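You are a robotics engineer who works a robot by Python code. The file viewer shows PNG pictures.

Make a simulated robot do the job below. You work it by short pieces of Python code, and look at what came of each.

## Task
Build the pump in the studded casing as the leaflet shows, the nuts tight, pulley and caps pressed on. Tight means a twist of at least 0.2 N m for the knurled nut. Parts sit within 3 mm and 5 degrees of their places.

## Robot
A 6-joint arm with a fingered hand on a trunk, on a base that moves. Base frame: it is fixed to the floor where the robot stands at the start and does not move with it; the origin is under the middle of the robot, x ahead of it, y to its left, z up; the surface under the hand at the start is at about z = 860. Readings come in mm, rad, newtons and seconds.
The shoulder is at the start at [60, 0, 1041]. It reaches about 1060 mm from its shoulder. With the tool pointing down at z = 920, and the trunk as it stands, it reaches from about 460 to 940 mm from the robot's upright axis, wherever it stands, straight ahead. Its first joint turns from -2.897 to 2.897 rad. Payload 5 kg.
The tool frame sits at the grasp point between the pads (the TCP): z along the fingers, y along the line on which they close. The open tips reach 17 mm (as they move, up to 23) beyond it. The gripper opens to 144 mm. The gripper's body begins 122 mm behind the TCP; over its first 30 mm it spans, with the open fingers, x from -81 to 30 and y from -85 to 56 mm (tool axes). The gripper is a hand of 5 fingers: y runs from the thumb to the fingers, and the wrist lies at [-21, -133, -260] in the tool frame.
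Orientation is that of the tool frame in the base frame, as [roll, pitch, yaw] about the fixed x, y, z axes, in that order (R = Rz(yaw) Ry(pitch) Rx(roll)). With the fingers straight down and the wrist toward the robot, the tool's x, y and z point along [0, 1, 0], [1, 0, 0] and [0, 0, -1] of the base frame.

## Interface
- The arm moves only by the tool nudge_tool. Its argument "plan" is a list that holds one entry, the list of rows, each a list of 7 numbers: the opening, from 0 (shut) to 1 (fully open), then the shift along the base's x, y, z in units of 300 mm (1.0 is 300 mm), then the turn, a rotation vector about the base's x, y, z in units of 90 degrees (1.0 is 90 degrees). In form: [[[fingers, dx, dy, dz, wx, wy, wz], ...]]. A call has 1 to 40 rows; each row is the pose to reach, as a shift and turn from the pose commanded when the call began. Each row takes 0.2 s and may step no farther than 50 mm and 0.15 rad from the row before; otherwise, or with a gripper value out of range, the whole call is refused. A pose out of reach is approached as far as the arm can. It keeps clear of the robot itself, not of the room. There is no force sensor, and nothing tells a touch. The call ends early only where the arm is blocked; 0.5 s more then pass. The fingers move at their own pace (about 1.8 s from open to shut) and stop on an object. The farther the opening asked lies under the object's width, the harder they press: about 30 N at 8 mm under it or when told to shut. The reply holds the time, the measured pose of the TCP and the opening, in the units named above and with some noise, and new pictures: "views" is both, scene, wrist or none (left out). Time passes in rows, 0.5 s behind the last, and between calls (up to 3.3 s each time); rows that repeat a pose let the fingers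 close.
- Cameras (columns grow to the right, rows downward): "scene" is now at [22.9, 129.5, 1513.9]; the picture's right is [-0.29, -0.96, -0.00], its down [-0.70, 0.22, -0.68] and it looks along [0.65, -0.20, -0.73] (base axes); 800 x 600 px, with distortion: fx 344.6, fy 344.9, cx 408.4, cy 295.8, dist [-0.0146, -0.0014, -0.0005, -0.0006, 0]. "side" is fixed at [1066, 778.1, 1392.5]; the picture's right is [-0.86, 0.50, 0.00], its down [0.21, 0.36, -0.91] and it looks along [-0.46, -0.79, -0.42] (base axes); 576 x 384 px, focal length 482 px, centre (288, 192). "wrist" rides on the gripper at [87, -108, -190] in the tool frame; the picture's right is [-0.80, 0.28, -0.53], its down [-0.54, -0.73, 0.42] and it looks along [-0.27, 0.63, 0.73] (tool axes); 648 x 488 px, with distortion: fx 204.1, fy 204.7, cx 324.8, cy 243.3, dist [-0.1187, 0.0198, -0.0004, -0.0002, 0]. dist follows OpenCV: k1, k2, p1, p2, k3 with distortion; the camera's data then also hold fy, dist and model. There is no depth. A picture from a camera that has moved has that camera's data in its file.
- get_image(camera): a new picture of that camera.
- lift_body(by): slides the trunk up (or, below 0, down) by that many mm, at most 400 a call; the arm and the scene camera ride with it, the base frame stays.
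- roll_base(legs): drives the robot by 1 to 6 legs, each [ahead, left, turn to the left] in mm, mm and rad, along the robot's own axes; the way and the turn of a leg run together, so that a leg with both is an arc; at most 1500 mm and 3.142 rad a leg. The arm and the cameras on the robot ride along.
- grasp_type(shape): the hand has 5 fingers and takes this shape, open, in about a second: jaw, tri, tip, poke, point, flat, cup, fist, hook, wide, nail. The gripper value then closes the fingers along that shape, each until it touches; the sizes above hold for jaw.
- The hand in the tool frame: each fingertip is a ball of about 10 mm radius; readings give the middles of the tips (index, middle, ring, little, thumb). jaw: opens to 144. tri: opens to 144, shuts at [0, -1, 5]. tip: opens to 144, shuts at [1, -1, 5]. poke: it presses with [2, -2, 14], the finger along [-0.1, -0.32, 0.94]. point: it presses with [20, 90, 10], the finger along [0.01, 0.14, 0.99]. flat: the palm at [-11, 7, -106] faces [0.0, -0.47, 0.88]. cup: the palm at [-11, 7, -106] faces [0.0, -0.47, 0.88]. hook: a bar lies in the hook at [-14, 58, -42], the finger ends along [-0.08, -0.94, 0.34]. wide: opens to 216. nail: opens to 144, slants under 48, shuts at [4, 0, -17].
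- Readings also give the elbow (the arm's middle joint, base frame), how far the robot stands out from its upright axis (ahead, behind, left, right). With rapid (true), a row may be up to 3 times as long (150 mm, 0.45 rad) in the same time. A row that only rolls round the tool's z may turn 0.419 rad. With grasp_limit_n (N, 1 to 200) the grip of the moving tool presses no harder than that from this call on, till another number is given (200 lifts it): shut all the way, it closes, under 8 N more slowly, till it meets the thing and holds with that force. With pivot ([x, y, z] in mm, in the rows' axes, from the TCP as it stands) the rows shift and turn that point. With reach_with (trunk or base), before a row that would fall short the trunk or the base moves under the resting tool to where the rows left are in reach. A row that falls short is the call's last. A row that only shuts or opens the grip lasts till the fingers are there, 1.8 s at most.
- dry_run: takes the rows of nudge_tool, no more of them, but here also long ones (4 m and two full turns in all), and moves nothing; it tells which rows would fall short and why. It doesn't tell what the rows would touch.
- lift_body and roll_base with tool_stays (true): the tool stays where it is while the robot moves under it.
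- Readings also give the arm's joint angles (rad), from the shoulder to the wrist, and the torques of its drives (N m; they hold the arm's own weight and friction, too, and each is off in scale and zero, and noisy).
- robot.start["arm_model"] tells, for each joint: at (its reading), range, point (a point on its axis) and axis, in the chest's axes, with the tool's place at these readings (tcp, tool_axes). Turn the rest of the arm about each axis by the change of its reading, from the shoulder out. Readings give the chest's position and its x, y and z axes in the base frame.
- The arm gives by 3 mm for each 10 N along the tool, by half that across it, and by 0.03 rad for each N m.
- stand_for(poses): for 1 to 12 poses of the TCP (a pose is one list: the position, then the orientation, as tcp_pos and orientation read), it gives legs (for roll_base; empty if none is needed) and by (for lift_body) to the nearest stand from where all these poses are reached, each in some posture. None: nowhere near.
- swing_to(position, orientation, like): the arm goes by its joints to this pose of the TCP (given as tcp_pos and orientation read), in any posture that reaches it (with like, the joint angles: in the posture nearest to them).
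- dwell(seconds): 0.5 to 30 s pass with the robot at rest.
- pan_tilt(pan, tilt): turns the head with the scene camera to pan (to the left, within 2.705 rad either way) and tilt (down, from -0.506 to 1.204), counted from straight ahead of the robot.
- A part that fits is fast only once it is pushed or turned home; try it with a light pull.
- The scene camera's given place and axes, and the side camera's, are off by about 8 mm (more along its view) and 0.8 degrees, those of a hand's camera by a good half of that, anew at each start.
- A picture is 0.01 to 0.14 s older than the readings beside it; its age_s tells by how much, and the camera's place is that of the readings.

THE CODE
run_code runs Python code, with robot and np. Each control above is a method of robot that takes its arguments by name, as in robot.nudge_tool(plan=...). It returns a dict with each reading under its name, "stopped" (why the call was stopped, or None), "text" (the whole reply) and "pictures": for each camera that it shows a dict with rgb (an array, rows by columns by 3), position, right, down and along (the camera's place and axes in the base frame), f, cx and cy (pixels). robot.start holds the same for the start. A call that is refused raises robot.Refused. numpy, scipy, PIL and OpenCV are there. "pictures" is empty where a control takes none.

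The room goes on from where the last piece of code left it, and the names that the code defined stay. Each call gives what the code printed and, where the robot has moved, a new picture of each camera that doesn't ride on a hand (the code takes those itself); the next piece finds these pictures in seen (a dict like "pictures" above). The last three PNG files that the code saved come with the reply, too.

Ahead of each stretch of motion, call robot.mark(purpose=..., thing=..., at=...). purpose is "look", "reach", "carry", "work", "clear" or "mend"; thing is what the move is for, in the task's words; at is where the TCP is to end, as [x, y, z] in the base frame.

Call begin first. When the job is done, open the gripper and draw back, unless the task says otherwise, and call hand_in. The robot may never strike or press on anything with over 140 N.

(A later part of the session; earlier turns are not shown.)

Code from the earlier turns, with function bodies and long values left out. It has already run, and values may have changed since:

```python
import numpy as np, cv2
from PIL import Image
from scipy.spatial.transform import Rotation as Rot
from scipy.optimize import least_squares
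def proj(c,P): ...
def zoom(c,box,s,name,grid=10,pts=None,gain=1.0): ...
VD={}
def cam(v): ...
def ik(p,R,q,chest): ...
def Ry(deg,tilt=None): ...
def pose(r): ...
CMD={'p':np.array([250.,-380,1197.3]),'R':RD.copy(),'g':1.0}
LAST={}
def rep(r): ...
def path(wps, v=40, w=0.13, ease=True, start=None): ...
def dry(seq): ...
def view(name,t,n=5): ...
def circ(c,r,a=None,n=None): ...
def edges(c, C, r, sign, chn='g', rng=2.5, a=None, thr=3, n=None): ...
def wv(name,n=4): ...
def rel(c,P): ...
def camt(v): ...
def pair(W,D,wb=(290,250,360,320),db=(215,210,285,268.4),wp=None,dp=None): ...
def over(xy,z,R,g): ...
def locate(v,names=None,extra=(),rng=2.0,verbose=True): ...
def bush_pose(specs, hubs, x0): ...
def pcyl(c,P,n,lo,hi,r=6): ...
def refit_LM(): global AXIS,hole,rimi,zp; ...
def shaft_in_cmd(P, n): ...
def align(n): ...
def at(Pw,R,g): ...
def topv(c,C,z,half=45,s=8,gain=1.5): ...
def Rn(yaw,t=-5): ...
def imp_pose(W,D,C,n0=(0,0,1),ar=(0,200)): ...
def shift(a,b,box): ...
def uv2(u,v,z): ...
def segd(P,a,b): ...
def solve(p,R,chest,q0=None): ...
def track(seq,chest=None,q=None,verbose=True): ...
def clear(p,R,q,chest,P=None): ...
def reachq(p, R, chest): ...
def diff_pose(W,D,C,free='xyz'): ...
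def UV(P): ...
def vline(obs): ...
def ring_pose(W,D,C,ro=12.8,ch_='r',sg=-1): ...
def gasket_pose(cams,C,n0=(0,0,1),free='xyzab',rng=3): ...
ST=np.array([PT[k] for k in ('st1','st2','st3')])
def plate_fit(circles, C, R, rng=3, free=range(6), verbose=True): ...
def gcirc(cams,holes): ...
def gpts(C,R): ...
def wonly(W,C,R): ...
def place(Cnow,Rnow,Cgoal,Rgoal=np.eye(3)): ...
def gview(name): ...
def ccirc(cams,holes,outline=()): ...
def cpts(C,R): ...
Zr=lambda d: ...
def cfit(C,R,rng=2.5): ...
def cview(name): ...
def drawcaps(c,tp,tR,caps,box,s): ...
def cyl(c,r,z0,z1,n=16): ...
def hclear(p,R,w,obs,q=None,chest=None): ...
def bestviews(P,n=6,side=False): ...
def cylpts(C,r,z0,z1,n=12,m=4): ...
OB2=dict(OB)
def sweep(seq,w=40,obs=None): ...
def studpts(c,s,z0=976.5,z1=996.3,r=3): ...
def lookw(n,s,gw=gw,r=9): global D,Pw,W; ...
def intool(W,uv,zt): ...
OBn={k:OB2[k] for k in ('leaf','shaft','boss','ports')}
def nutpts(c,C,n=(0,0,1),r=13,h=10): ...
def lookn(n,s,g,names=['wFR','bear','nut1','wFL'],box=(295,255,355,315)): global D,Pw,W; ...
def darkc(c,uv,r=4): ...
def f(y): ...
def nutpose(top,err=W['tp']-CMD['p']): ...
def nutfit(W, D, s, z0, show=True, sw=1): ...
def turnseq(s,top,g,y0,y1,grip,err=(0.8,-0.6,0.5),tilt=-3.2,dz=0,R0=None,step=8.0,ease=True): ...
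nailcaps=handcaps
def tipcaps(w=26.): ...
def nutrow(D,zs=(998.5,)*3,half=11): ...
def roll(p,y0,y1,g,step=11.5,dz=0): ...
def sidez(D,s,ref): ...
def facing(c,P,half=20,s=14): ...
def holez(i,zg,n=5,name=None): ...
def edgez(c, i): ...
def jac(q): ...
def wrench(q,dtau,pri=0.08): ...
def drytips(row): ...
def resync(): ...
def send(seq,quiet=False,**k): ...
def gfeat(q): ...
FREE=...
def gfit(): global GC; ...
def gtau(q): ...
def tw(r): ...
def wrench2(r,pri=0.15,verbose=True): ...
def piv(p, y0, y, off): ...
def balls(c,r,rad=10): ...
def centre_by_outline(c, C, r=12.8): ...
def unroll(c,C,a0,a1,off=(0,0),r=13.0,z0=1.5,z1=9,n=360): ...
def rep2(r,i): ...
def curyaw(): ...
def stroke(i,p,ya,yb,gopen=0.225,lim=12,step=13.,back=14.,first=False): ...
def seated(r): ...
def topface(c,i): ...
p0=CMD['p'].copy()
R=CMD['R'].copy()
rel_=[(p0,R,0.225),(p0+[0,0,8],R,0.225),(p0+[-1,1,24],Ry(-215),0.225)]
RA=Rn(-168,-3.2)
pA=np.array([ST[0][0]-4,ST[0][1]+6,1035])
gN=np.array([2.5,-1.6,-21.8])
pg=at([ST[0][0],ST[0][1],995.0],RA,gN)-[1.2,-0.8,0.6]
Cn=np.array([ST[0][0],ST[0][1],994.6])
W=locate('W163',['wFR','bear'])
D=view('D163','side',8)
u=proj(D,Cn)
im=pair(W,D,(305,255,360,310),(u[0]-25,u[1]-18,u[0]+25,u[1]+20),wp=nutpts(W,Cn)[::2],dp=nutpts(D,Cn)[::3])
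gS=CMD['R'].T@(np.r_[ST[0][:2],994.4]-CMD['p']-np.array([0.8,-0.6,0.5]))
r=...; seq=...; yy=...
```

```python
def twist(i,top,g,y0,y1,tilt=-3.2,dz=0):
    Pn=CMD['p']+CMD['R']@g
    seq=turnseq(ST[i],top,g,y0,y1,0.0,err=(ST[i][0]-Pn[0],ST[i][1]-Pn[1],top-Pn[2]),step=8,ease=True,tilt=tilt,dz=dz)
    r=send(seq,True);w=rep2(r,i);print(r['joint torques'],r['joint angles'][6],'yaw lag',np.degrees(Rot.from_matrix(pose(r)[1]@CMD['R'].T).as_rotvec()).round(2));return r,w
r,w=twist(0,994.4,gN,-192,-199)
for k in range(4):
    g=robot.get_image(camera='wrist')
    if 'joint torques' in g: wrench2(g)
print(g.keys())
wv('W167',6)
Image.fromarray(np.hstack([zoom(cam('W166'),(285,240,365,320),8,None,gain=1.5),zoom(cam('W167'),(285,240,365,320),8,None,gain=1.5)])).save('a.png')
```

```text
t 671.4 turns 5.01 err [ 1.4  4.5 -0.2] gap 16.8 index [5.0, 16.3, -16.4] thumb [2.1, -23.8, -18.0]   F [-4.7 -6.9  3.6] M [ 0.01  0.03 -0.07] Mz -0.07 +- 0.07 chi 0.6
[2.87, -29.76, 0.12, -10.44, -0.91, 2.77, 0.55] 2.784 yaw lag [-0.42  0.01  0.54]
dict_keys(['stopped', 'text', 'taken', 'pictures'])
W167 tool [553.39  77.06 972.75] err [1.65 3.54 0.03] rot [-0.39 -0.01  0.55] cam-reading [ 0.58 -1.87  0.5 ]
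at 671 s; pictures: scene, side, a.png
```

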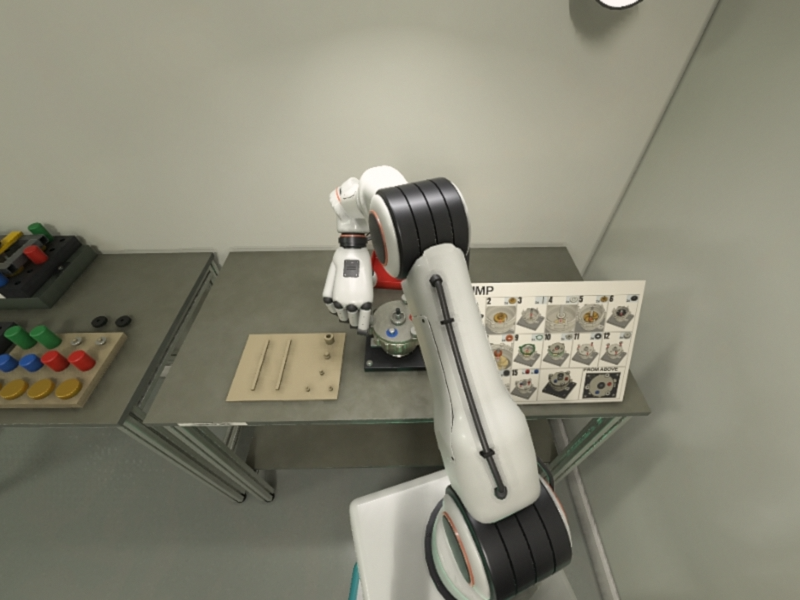

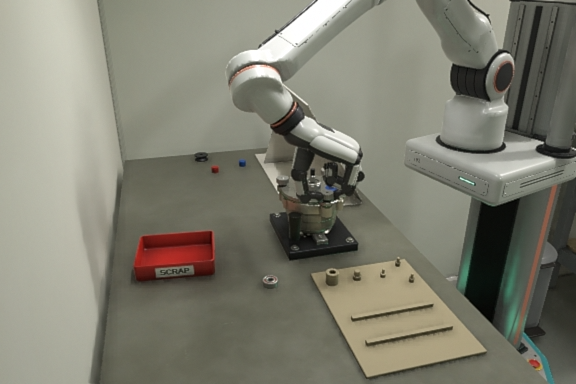

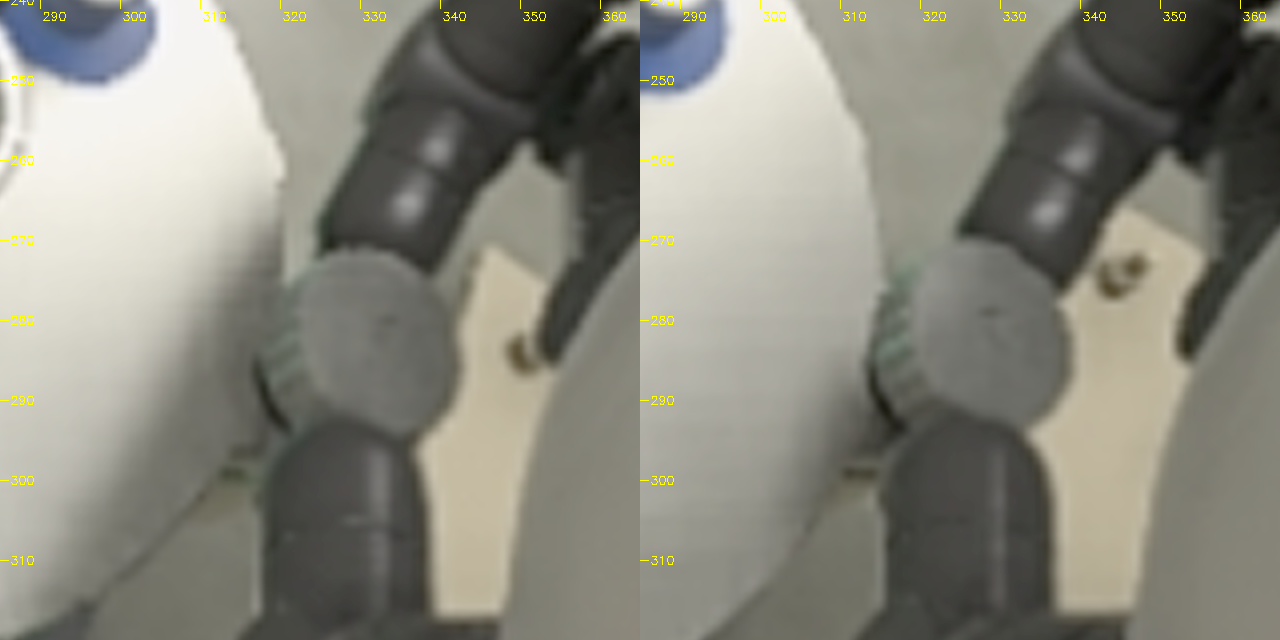

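```python
C=np.r_[ST[0][:2],994.4]
ims=[]
for n in ['W164','W165','W166','W167']:
    W=camt(n) if n in VD else cam(n)
    u=proj(W,C);print(n,u)
    ims.append(zoom(W,(305,260,355,305),10,None,gain=1.6,pts=np.vstack([proj(W,circ(C,13,n=48))])))
Image.fromarray(np.vstack([np.hstack(ims[:2]),np.hstack(ims[2:])])).save('a.png')
```

```text
W164 [334.27 282.32]
Traceback (most recent call last):
  File "code242", line 6, in <module>
    ims.append(zoom(W,(305,260,355,305),10,None,gain=1.6,pts=np.vstack([proj(W,circ(C,13,n=48))])))
                                                                               ~~~~^^^^^^^^^^^
  File "code11", line 12, in circ
    n=np.array(n)/np.linalg.norm(n);e1=e1-n*(e1@n);e1/=np.linalg.norm(e1);e2=np.cross(n,e1)
                                             ~~^~
ValueError: matmul: Input operand 1 does not have enough dimensions (has 0, gufunc core with signature (n?,k),(k,m?)->(n?,m?) requires 1)
at 671 s; pictures: none, as the robot has not moved
```

```python
A48=np.linspace(0,2*np.pi,48,endpoint=False)
ims=[]
for n in ['W164','W165','W166','W167']:
    W=camt(n) if n in VD else cam(n)
    u=proj(W,C);print(n,u)
    ims.append(zoom(W,(305,260,355,305),10,None,gain=1.6,pts=np.vstack([proj(W,circ(C,13,A48))])))
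Image.fromarray(np.vstack([np.hstack(ims[:2]),np.hstack(ims[2:])])).save('a.png')
```

```text
W164 [334.27 282.32]
W165 [334.56 282.47]
W166 [332.96 282.24]
W167 [329.95 280.83]
at 671 s; pictures: a.png
```

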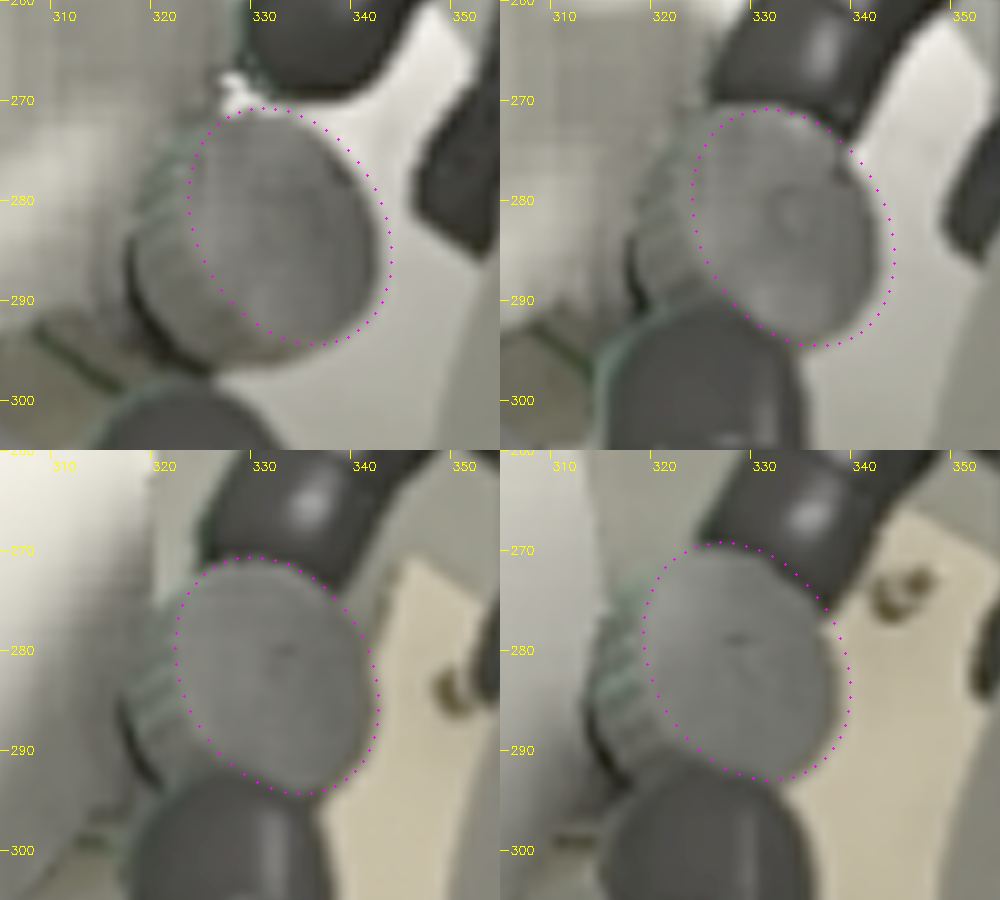

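```python
def nutoff(W,C,sign=1):
    off=np.zeros(2)
    a,p,N=edges(W,C,13,sign,'g',2.2,thr=25)
    f=lambda o:((proj(W,circ(C,13,a))+o-p)*N).sum(1)
    s=least_squares(f,off,loss='cauchy',f_scale=.3);return s.x,len(a)
rows=[];prof={}
for n in ['W164','W165','W166','W167']:
    W=cam(n);o,k=nutoff(W,C);v=W['position']-C;print(n,o.round(2),k,'cam azimuth',np.degrees(np.arctan2(v[1],v[0])).round(1))
    U=unroll(W,C,-130,50,off=o,z0=2,z1=11,n=720)
    g=U.mean(2);pr=g[5:35].mean(0);from scipy.ndimage import gaussian_filter1d as gf
    hp=pr-gf(pr,30);prof[n]=hp
    rows.append(np.clip(128+6*(g-gf(g,30,axis=1)),0,255).astype(np.uint8).repeat(3,0))
    an=np.linspace(-130,50,720)
    for lo,hi in((-110,-80),(-95,-50),(-80,-50),(-50,-20)):
        m=(an>=lo)&(an<hi);z=(hp[m]*np.exp(2j*np.pi*an[m]/15)).mean();print('   ',lo,hi,'amp %.2f phase %.1f'%(abs(z),np.angle(z)/2/np.pi*15))
Image.fromarray(np.vstack(rows)).resize((1440,960)).save('a.png')
```

```text
W164 [-0.99  0.25] 55 cam azimuth -24.3
    -110 -80 amp 0.47 phase 7.4
    -95 -50 amp 1.64 phase -2.9
    -80 -50 amp 2.67 phase -2.4
    -50 -20 amp 0.64 phase -0.4
W165 [-1.22 -0.33] 37 cam azimuth -24.7
    -110 -80 amp 0.20 phase -6.8
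    -95 -50 amp 1.25 phase -1.9
    -80 -50 amp 1.95 phase -1.6
    -50 -20 amp 1.59 phase -0.4
W166 [-0.06  0.34] 31 cam azimuth -47.4
    -110 -80 amp 0.39 phase -3.7
    -95 -50 amp 2.07 phase -1.0
    -80 -50 amp 2.71 phase -0.8
    -50 -20 amp 1.21 phase 0.0
W167 [-0.81  0.61] 29 cam azimuth -53.4
    -110 -80 amp 1.87 phase -2.8
    -95 -50 amp 3.01 phase -1.2
    -80 -50 amp 3.12 phase -0.8
    -50 -20 amp 1.98 phase 0.2
at 671 s; pictures: a.png
```

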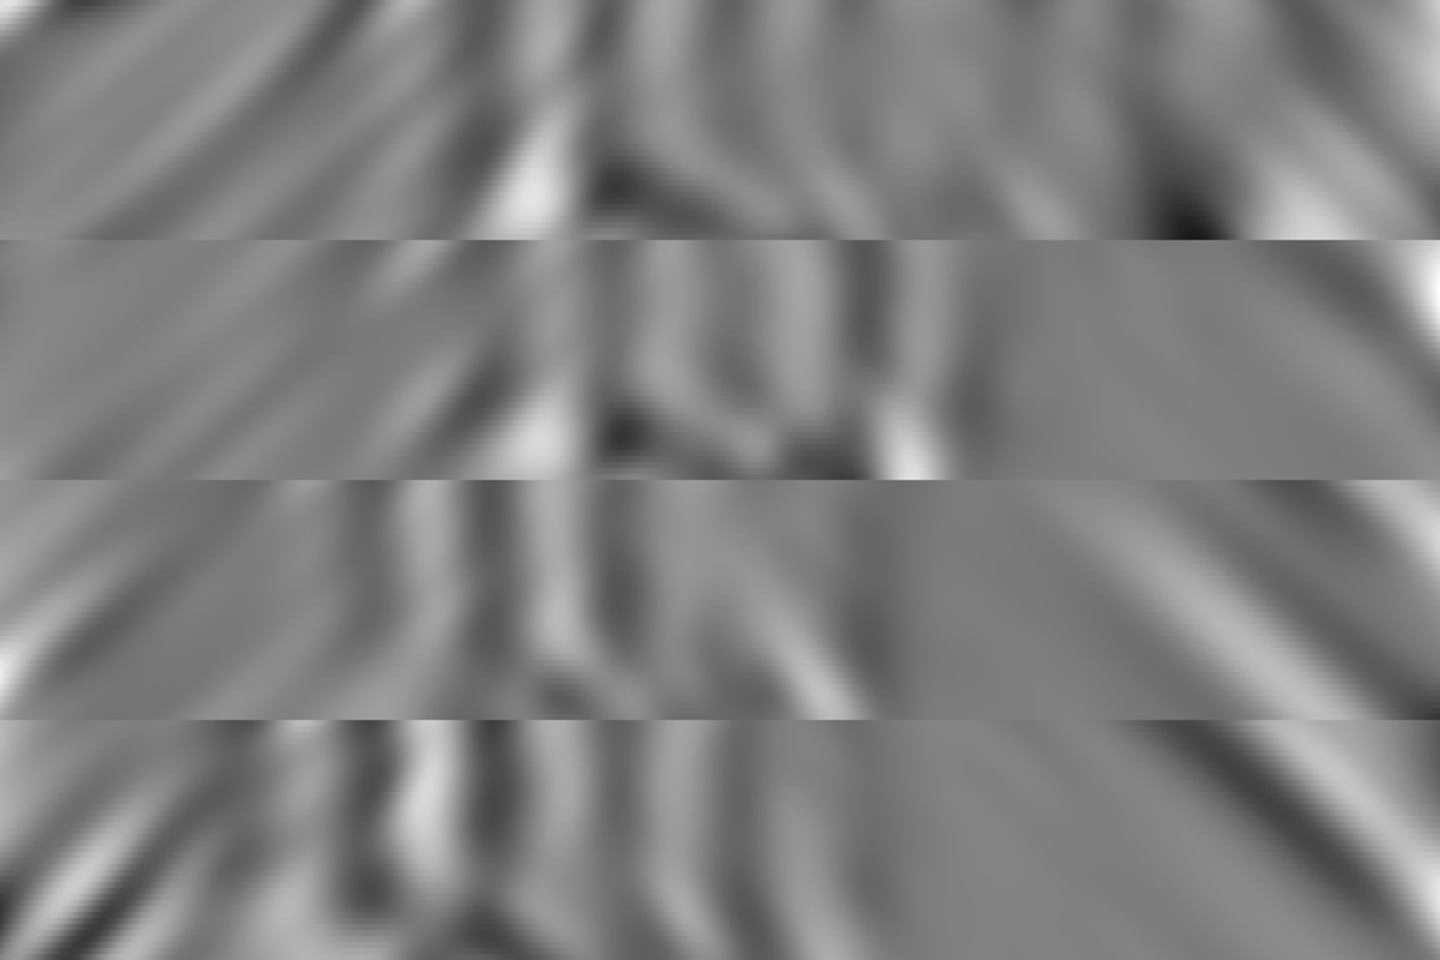

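```python
R2=Rn(-120,-3.2);P2=at(np.r_[ST[1][:2],994.9],R2,gN)-np.array([0.8,-0.8,0.3]);print(P2,CMD['p'])
p0=CMD['p'].copy()
s0=[(p0,CMD['R'],0.24)]
s1=path([(p0+[0,0,16],None,0.24),(p0+[10,-6,42],Rn(-190,-3.2),0.25),((596,15,1022),Rn(-150,-3.2),0.25),(P2+[0,2,36],Rn(-123,-3.2),0.25),(P2+[0,0,22],R2,0.25)],start=s0[0])
sweep(s0+s1,36,OBn);dry(s0+s1)
for y in (-120,-130,-140,-150,-160):
    R=Rn(y,-3.2);print(y,hclear(at(np.r_[ST[1][:2],994.9],R,gN),R,22,OBn))
```

```text
[590.31 -38.99 972.92] [551.74  73.52 972.72]
15 rows {'leaf': (57, 13), 'shaft': (18, 7), 'boss': (39, 14), 'ports': (36, 14)} q [-0.17  0.59  0.    1.57 -1.08  1.79  1.88] step 0.14
every row is in reach
fingertips at the last pose, as now bent (base frame): [[588.0, -55.0, 1012.0], [584.0, -26.0, 1078.0], [565.0, -12.0, 1088.0], [552.0, -3.0, 1096.0], [605.0, -19.0, 1012.0]]
-120 {'leaf': 63, 'shaft': 21, 'boss': 34, 'ports': 31}
-130 {'leaf': 66, 'shaft': 20, 'boss': 36, 'ports': 26}
-140 {'leaf': 70, 'shaft': 14, 'boss': 33, 'ports': 19}
-150 {'leaf': 75, 'shaft': 10, 'boss': 30, 'ports': 13}
-160 {'leaf': 73, 'shaft': 8, 'boss': 25, 'ports': 7}
at 671 s; pictures: scene, side
```

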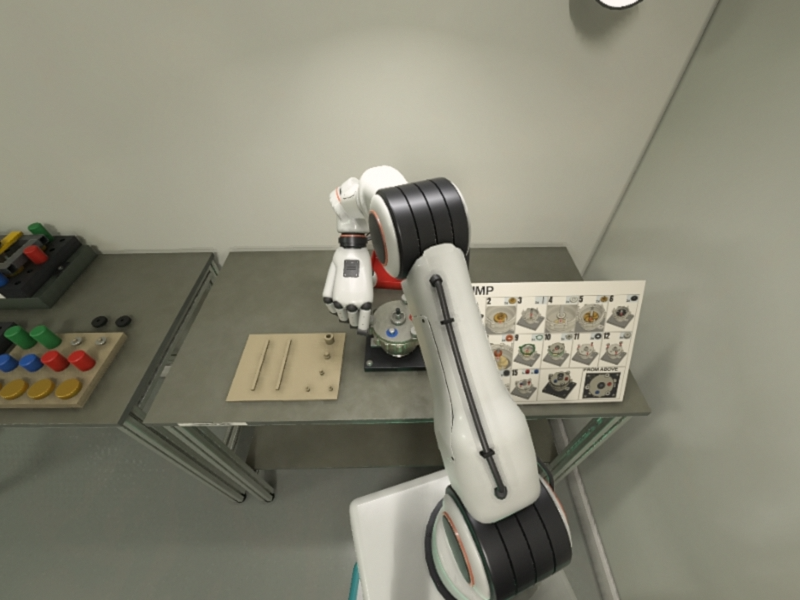

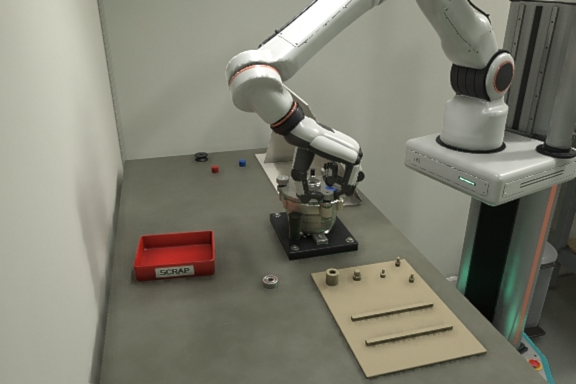

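```python
robot.mark(purpose='clear',thing='knurled nut on stud 1',at=[float(x) for x in p0+[0,0,16]])
r=send(s0,True)
R2=Rn(-115,-3.2);P2=at(np.r_[ST[1][:2],994.9],R2,gN)-np.array([0.8,-0.8,0.3])
s1=path([(p0+[0,1,16],None,0.24),(p0+[10,-6,42],Rn(-190,-3.2),0.25),((596,15,1022),Rn(-148,-3.2),0.25),(P2+[0,2,36],Rn(-118,-3.2),0.25),(P2+[0,0,22],R2,0.25)])
print(r['finger_gap'],r['fingertips'][0],r['fingertips'][4],pose(r)[0])
robot.mark(purpose='reach',thing='knurled nut on stud 2',at=[float(x) for x in P2])
r=send(s1,True);rep2(r,1)
W=wv('W168',6);C2=np.r_[ST[1][:2],994.9]
o,k=nutoff(W,C2);print(o,k,'nut in tool',intool(W,proj(W,C2)+o,rel(W,C2)[2]),rel(W,C2))
zoom(W,(280,240,360,320),10,'a.png',gain=1.5,pts=proj(W,circ(C2,13,A48)));Image.fromarray(W['rgb']).resize((1296,976)).save('b.png')
```

```text
35.7 [3.2, 27.9, -16.2] [2.3, -28.8, -18.1] [552.1  73.8 973.6]
t 676.8 turns 4.38 err [ 0.6 -0.5  1.3] gap 35.7 index [3.2, 27.9, -16.2] thumb [3.2, -28.7, -18.2]   F [ 0.2 -0.4 -0.7] M [-0.07  0.03 -0.06] Mz -0.06 +- 0.06 chi 1.8
W168 tool [591.42 -39.64 995.71] err [ 0.99 -0.35  0.79] rot [ 0.15 -0.27 -0.05] cam-reading [ 0.83  0.31 -0.98]
[ 1.06 -0.2 ] 19 nut in tool [ 1.34 -1.45  0.7 ] [ 2.51 -2.37  0.7 ]
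at 677 s; pictures: scene, side, a.png, b.png
```

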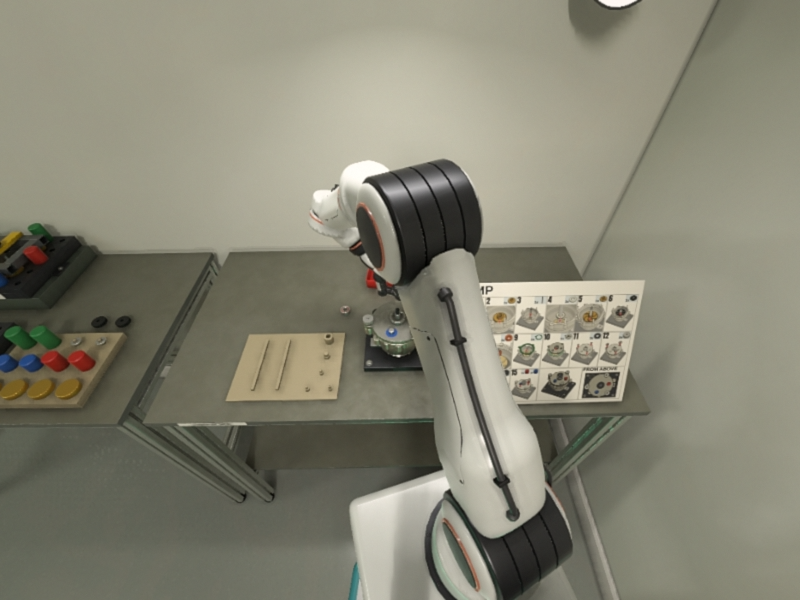

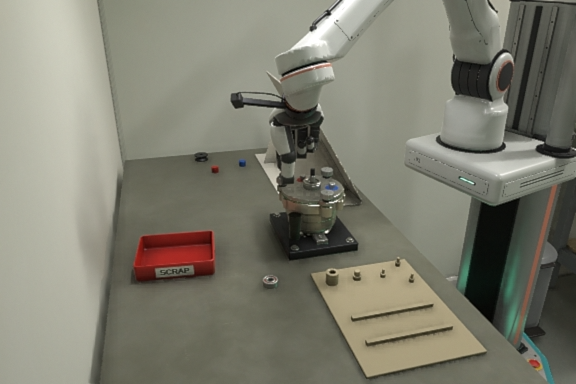

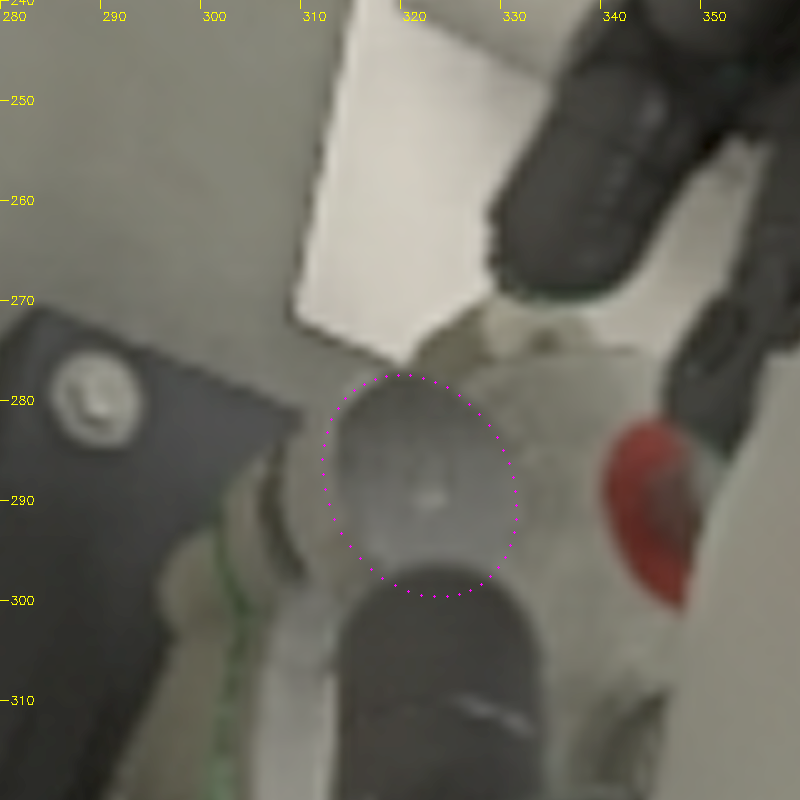

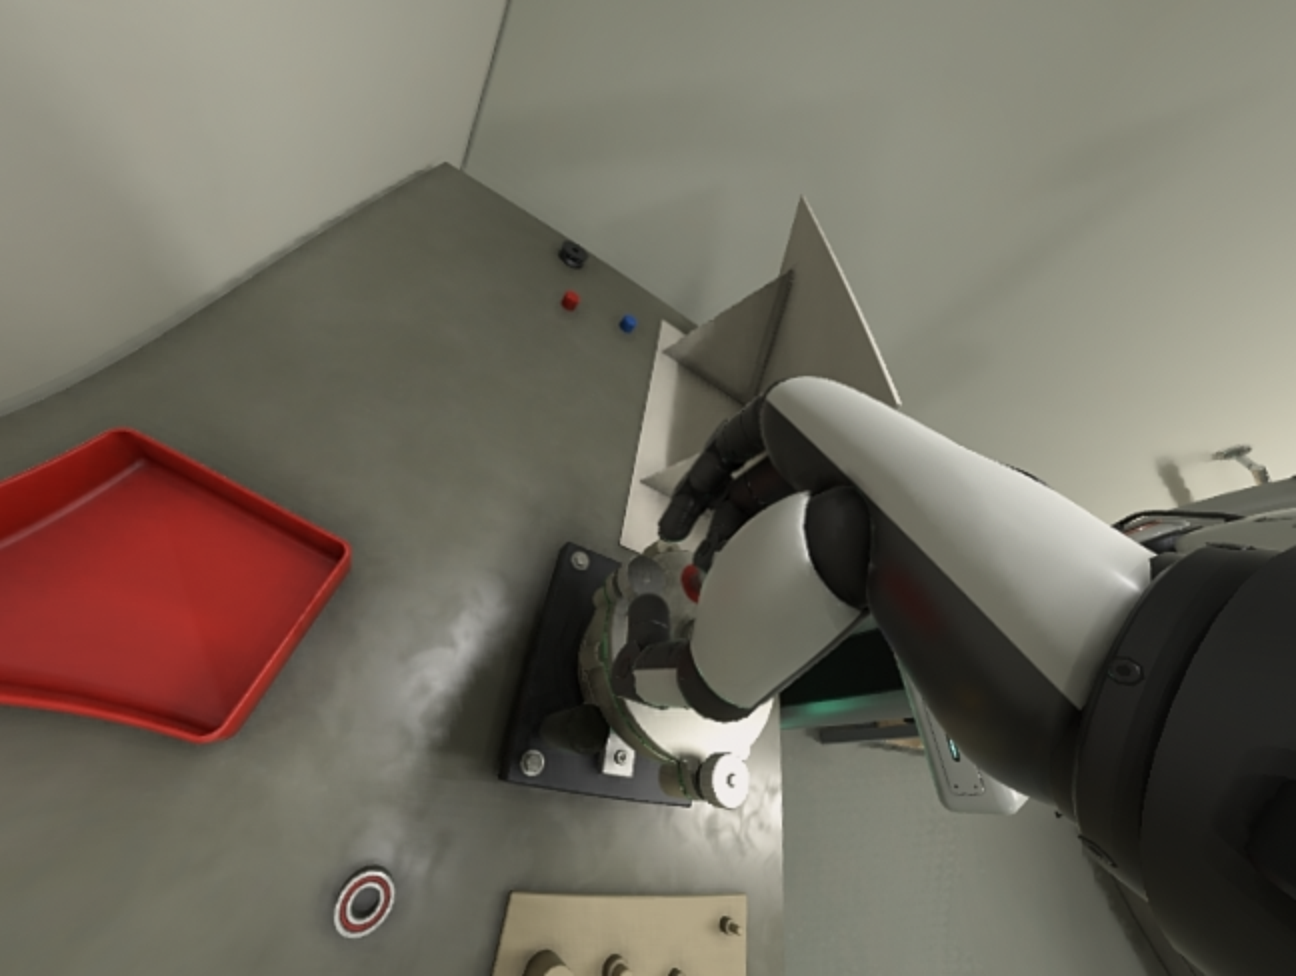

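```python
Pg=P2+np.array([0,0,-0.2])
r=send(path([(Pg,None,None)],v=10),True);rep2(r,1);wv('W169',6)
robot.mark(purpose='work',thing='knurled nut on stud 2: final twist',at=[float(x) for x in Pg])
r=send([(CMD['p'],CMD['R'],0.0)]*2,True,grasp_limit_n=24);rep2(r,1)
wv('W170',6)
yy=-115;MZ2=[]
for k in range(3):
    r,w=twist(1,994.9,gN,yy,yy-8);yy-=8;MZ2.append(w[5]);wv('W17%d'%(k+1),4)
    if w[5]<-0.36 or np.linalg.norm(w[:2])>9: break
ims=[zoom(cam(n),(300,255,360,315),7,None,gain=1.5) for n in ['W169','W170']+['W17%d'%(j+1) for j in range(k+1)]]
while len(ims)<6: ims.append(0*ims[0])
Image.fromarray(np.vstack([np.hstack(ims[:3]),np.hstack(ims[3:])])).save('a.png')
```

```text
t 678.1 turns 4.38 err [-0.5 -1.   1.6] gap 35.7 index [3.2, 27.9, -16.2] thumb [3.2, -28.7, -18.2]   F [ 0.2  0.1 -0.4] M [ 0.   -0.01 -0.03] Mz -0.03 +- 0.06 chi 1.2
W169 tool [590.67 -39.4  974.01] err [ 0.24 -0.1   1.29] rot [ 0.13 -0.12 -0.05] cam-reading [ 1.54  1.81 -0.58]
t 679.8 turns 4.38 err [-1.  -1.   1.4] gap 19.5 index [4.6, 18.5, -16.0] thumb [3.1, -21.7, -18.9]   F [2.7 0.4 1.2] M [-0.02  0.02  0.01] Mz 0.01 +- 0.06 chi 1.6
W170 tool [590.19 -39.37 973.8 ] err [-0.23 -0.08  1.08] rot [ 0.13 -0.17 -0.15] cam-reading [ 1.58  1.86 -0.6 ]
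t 680.6 turns 4.38 err [-0.3 -1.1  1.3] gap 19.2 index [4.6, 18.5, -16.0] thumb [1.9, -22.0, -19.0]   F [0.4 0.2 0.3] M [ 0.04 -0.01 -0.1 ] Mz -0.10 +- 0.06 chi 1.8
[-0.1, -27.44, 0.0, -12.86, -1.51, 0.89, 0.07] 1.941 yaw lag [-0.14 -0.25  0.46]
W171 tool [590.67 -39.66 973.75] err [ 0.42 -0.86  1.02] rot [-0.15 -0.28  0.42] cam-reading [ 1.34  0.48 -0.51]
t 681.3 turns 4.38 err [-1.1  0.4  0.7] gap 19.0 index [4.6, 18.5, -16.0] thumb [1.7, -22.2, -17.9]   F [-0.1 -0.6  0.3] M [ 0.02 -0.01 -0.04] Mz -0.04 +- 0.06 chi 0.7
[0.13, -28.28, -0.2, -12.36, -1.57, 0.94, 0.06] 1.97 yaw lag [ 0.08 -0.37  0.32]
W172 tool [589.96 -38.37 973.77] err [-0.19 -0.09  1.04] rot [ 0.09 -0.37  0.29] cam-reading [ 1.92 -0.94  0.73]
t 682.0 turns 4.38 err [-0.   1.6  1.3] gap 18.4 index [4.6, 18.5, -16.0] thumb [3.3, -21.3, -18.5]   F [ 2.1 -1.5  0.5] M [ 0.02 -0.01 -0.07] Mz -0.07 +- 0.06 chi 0.8
[0.58, -29.46, 0.1, -13.34, -1.82, 0.49, 0.17] 2.005 yaw lag [-0.13 -0.21  0.3 ]
W173 tool [590.66 -37.59 973.62] err [0.54 0.17 0.9 ] rot [-0.11 -0.24  0.28] cam-reading [ 1.11 -2.78 -0.75]
at 682 s; pictures: scene, side, a.png
```

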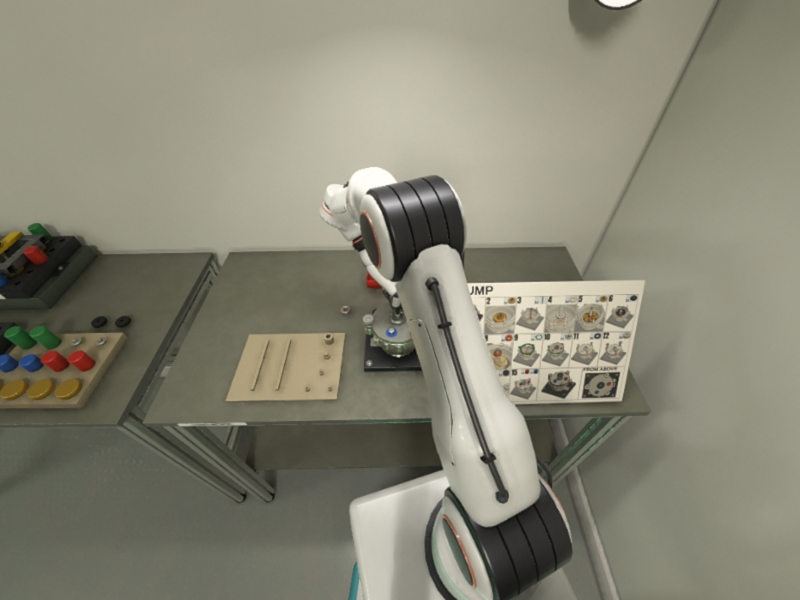

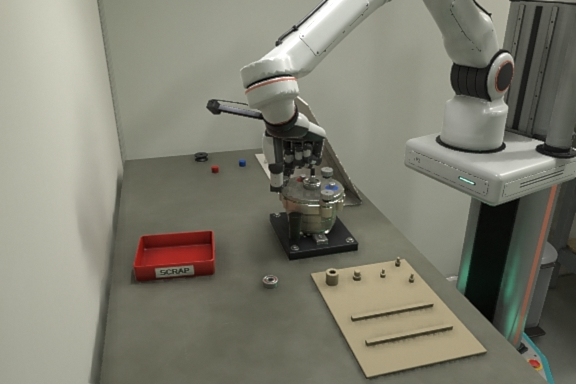

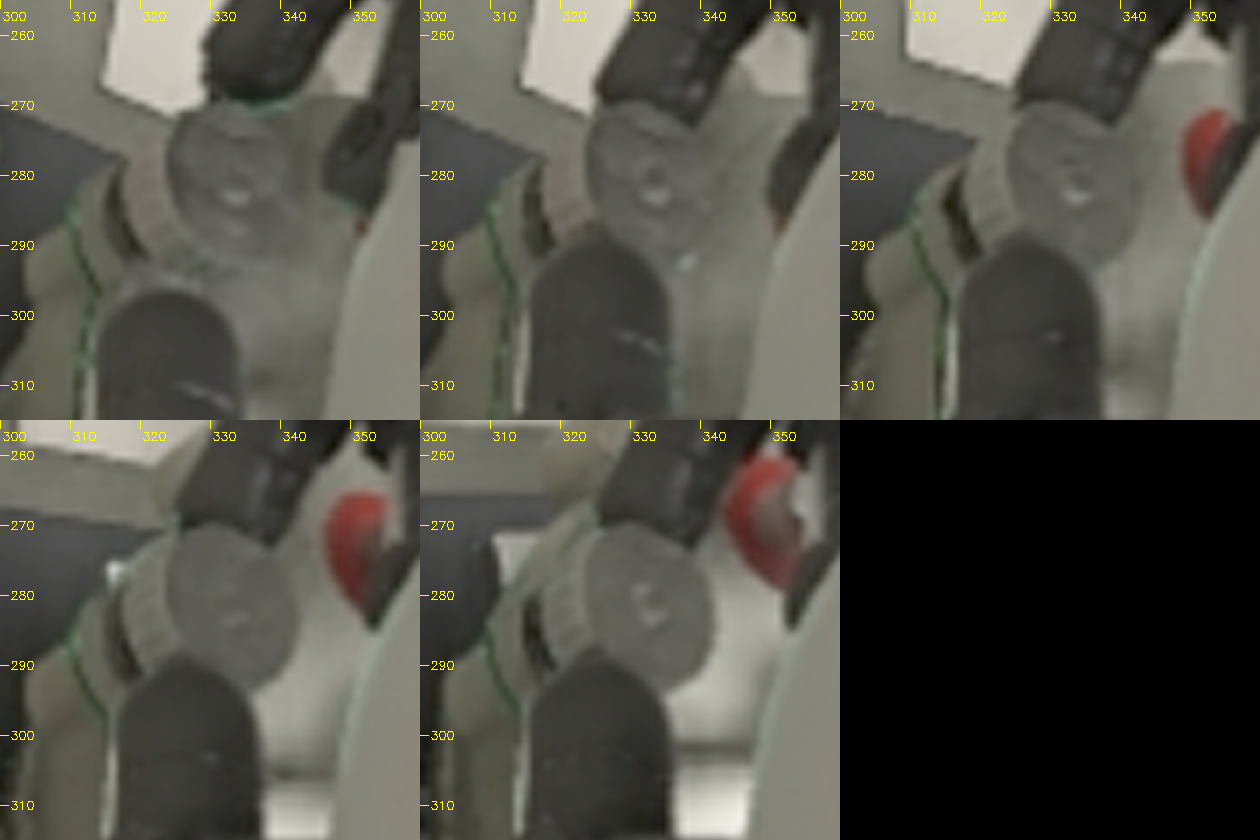

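```python
def nutoff2(W,C,sign=0,thr=10):
    a,p,N=edges(W,C,13,sign,'g',2.0,thr=thr)
    f=lambda o:((proj(W,circ(C,13,a))+o-p)*N).sum(1)
    s=least_squares(f,np.zeros(2),loss='cauchy',f_scale=.3);return s.x,len(a)
def knurl(names,C,lo=-45,hi=15,offs=None,png='a.png'):
    rows=[];v=cam(names[0])['position']-C;az0=np.degrees(np.arctan2(v[1],v[0]));an=np.linspace(az0-110,az0+70,720);tops=[]
    for j,n in enumerate(names):
        W=cam(n);o,k=nutoff2(W,C)
        if offs is not None: o=np.array(offs[j])
        v=W['position']-C;az=np.degrees(np.arctan2(v[1],v[0]))
        U=unroll(W,C,an[0],an[-1],off=o,z0=2,z1=11,n=720);g=U.mean(2);pr=g[5:35].mean(0);hp=pr-gf(pr,30)
        m=(an>=az+lo)&(an<az+hi);z=(hp[m]*np.hanning(m.sum())*np.exp(2j*np.pi*an[m]/15)).mean()
        print(n,o.round(2),k,'az %.1f amp %.2f phase %.1f'%(az,abs(z),np.angle(z)/2/np.pi*15))
        rows.append(np.clip(128+10*(g-gf(g,30,axis=1)),0,255).astype(np.uint8).repeat(3,0))
        u=proj(W,C);tops.append(zoom(W,(u[0]-20,u[1]-15,u[0]+14,u[1]+15),10,None,grid=0,gain=1.5,pts=proj(W,circ(C,13,A48))+o))
    Image.fromarray(np.vstack(rows)).resize((1440,150*len(rows))).save(png);Image.fromarray(np.hstack(tops)).save('b.png')
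knurl(['W169','W170','W171','W172','W173'],C2)
```

```text
W169 [ 1.34 -0.9 ] 57 az 28.8 amp 0.57 phase -6.3
W170 [ 1.42 -0.67] 62 az 28.8 amp 0.88 phase -7.1
W171 [ 1.09 -1.32] 71 az 21.3 amp 1.06 phase 6.7
W172 [ 0.77 -0.49] 73 az 13.2 amp 0.75 phase 0.0
W173 [ 0.02 -0.22] 87 az 5.4 amp 0.71 phase 4.7
at 682 s; pictures: a.png, b.png
```

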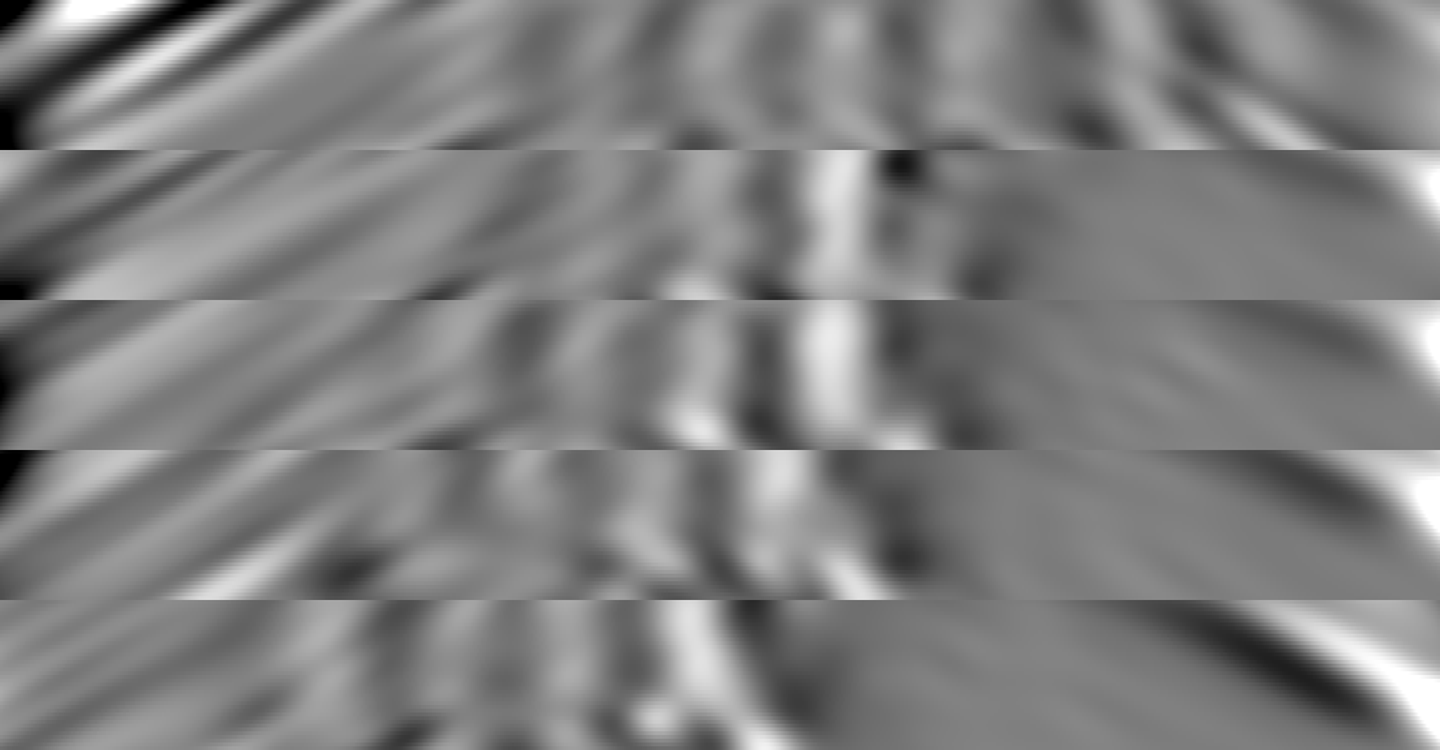

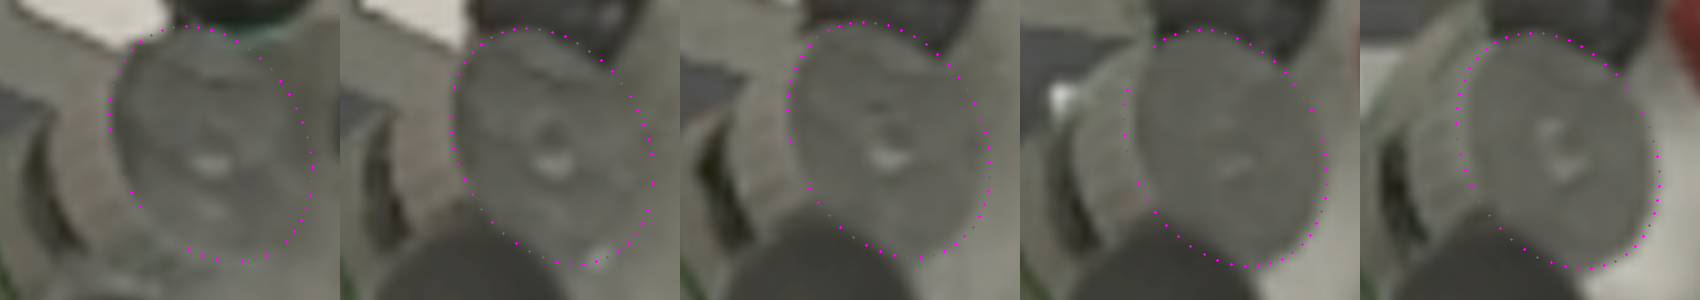

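```python
r,w=twist(1,994.9,gN,-139,-155);wv('W174',4)
knurl(['W173','W174'],C2)
for y in (-70,-75,-80,-85,-90,-100):
    R=Rn(y,-3.2);p=at(C2,R,gN);q,e=ik(p,R,np.array(LAST['joint angles']),np.array(LAST['chest position']));print(y,hclear(p,R,36,OBn,q,np.array(LAST['chest position'])),q.round(2),round(e,1))
```

```text
t 683.0 turns 4.38 err [ 0.  -0.1  2.5] gap 15.7 index [6.1, 16.1, -14.9] thumb [3.7, -19.9, -18.0]   F [-0.3 -2.1 -2.9] M [-0.07  0.08 -0.26] Mz -0.26 +- 0.06 chi 1.9
[0.68, -28.01, 0.07, -11.39, -1.23, 1.1, 0.3] 2.077 yaw lag [ 0.01 -0.01  0.6 ]
W174 tool [591.41 -37.57 974.06] err [ 1.13 -0.85  1.33] rot [ 0.05 -0.03  0.52] cam-reading [ 2.21 -1.54 -2.29]
W173 [ 0.02 -0.22] 87 az 5.4 amp 0.71 phase 4.7
W174 [-0.37 -0.44] 70 az -11.0 amp 1.14 phase -7.3
-70 {'leaf': 41, 'shaft': 14, 'boss': 4, 'ports': 39} [-0.19  0.34  0.    2.03 -1.23  1.06  1.79] 0.0
-75 {'leaf': 39, 'shaft': 18, 'boss': 8, 'ports': 41} [-0.2   0.37  0.    1.99 -1.21  1.13  1.8 ] 0.0
-80 {'leaf': 38, 'shaft': 22, 'boss': 13, 'ports': 43} [-0.2   0.39  0.    1.94 -1.19  1.21  1.81] 0.0
-85 {'leaf': 38, 'shaft': 27, 'boss': 18, 'ports': 44} [-0.2   0.42  0.    1.9  -1.17  1.28  1.82] 0.0
-90 {'leaf': 38, 'shaft': 30, 'boss': 22, 'ports': 42} [-0.2   0.45  0.    1.85 -1.15  1.35  1.84] 0.0
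-100 {'leaf': 43, 'shaft': 26, 'boss': 27, 'ports': 39} [-0.2   0.51  0.    1.76 -1.12  1.49  1.86] 0.0
at 683 s; pictures: scene, side, a.png, b.png
```

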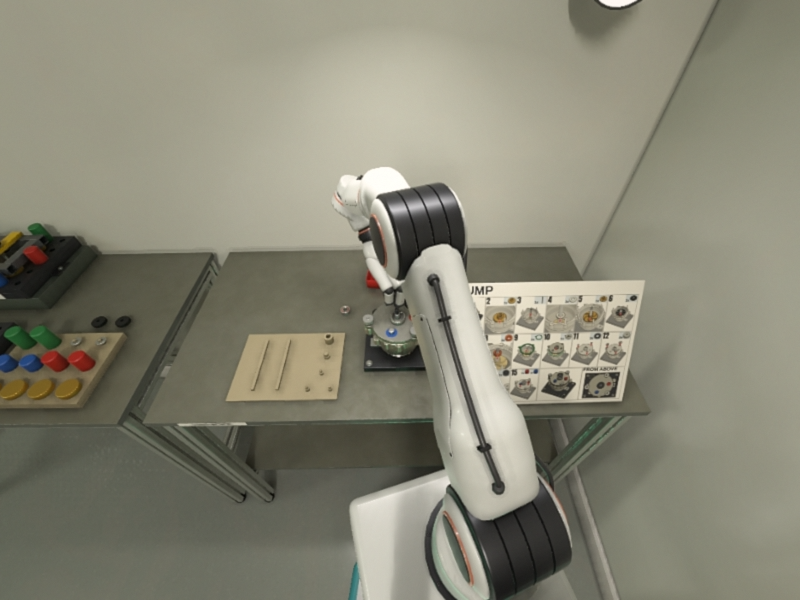

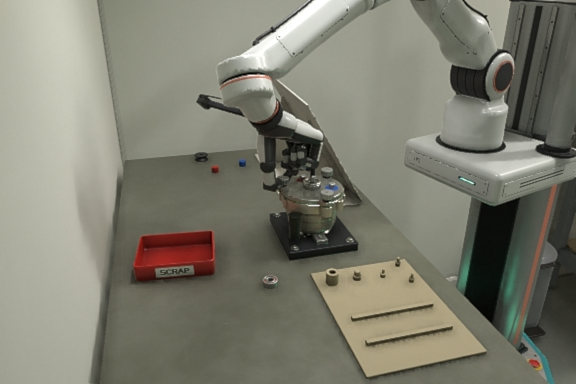

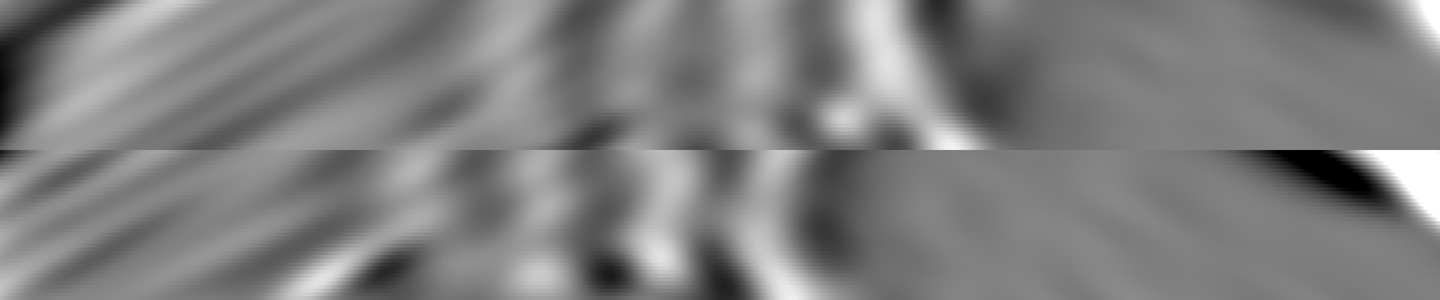

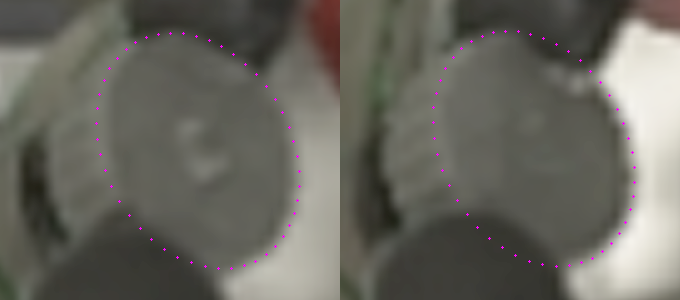

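```python
Pn=CMD['p']+CMD['R']@gN;e2=C2-Pn;print(e2)
seq=[(CMD['p'],CMD['R'],0.24)]+turnseq(ST[1],994.9,gN,-155,-112,0.24,err=e2,dz=-1.2,step=8.2)
r=send(seq,True);rep2(r,1);W=wv('W175',6)
o,k=nutoff2(W,C2);print(o,'nut in tool',intool(W,proj(W,C2)+o,rel(W,C2)[2]))
knurl(['W169','W175'],C2)
```

```text
[ 0.8 -0.8  0.5]
t 686.1 turns 4.38 err [0.2 0.1 1. ] gap 34.7 index [3.2, 28.3, -15.5] thumb [3.0, -27.3, -17.9]   F [-0.2 -0.1 -2. ] M [-0.13  0.04 -0.01] Mz -0.01 +- 0.06 chi 1.8
W175 tool [591.18 -38.86 972.68] err [0.67 0.62 1.16] rot [ 0.25 -0.2   0.25] cam-reading [0.97 1.08 0.37]
[ 1.62 -0.68] nut in tool [  1.59   1.38 -22.26]
W169 [ 1.34 -0.9 ] 57 az 28.8 amp 0.57 phase -6.3
W175 [ 1.62 -0.68] 57 az 32.2 amp 0.68 phase 6.9
at 689 s; pictures: scene, side, a.png, b.png
```

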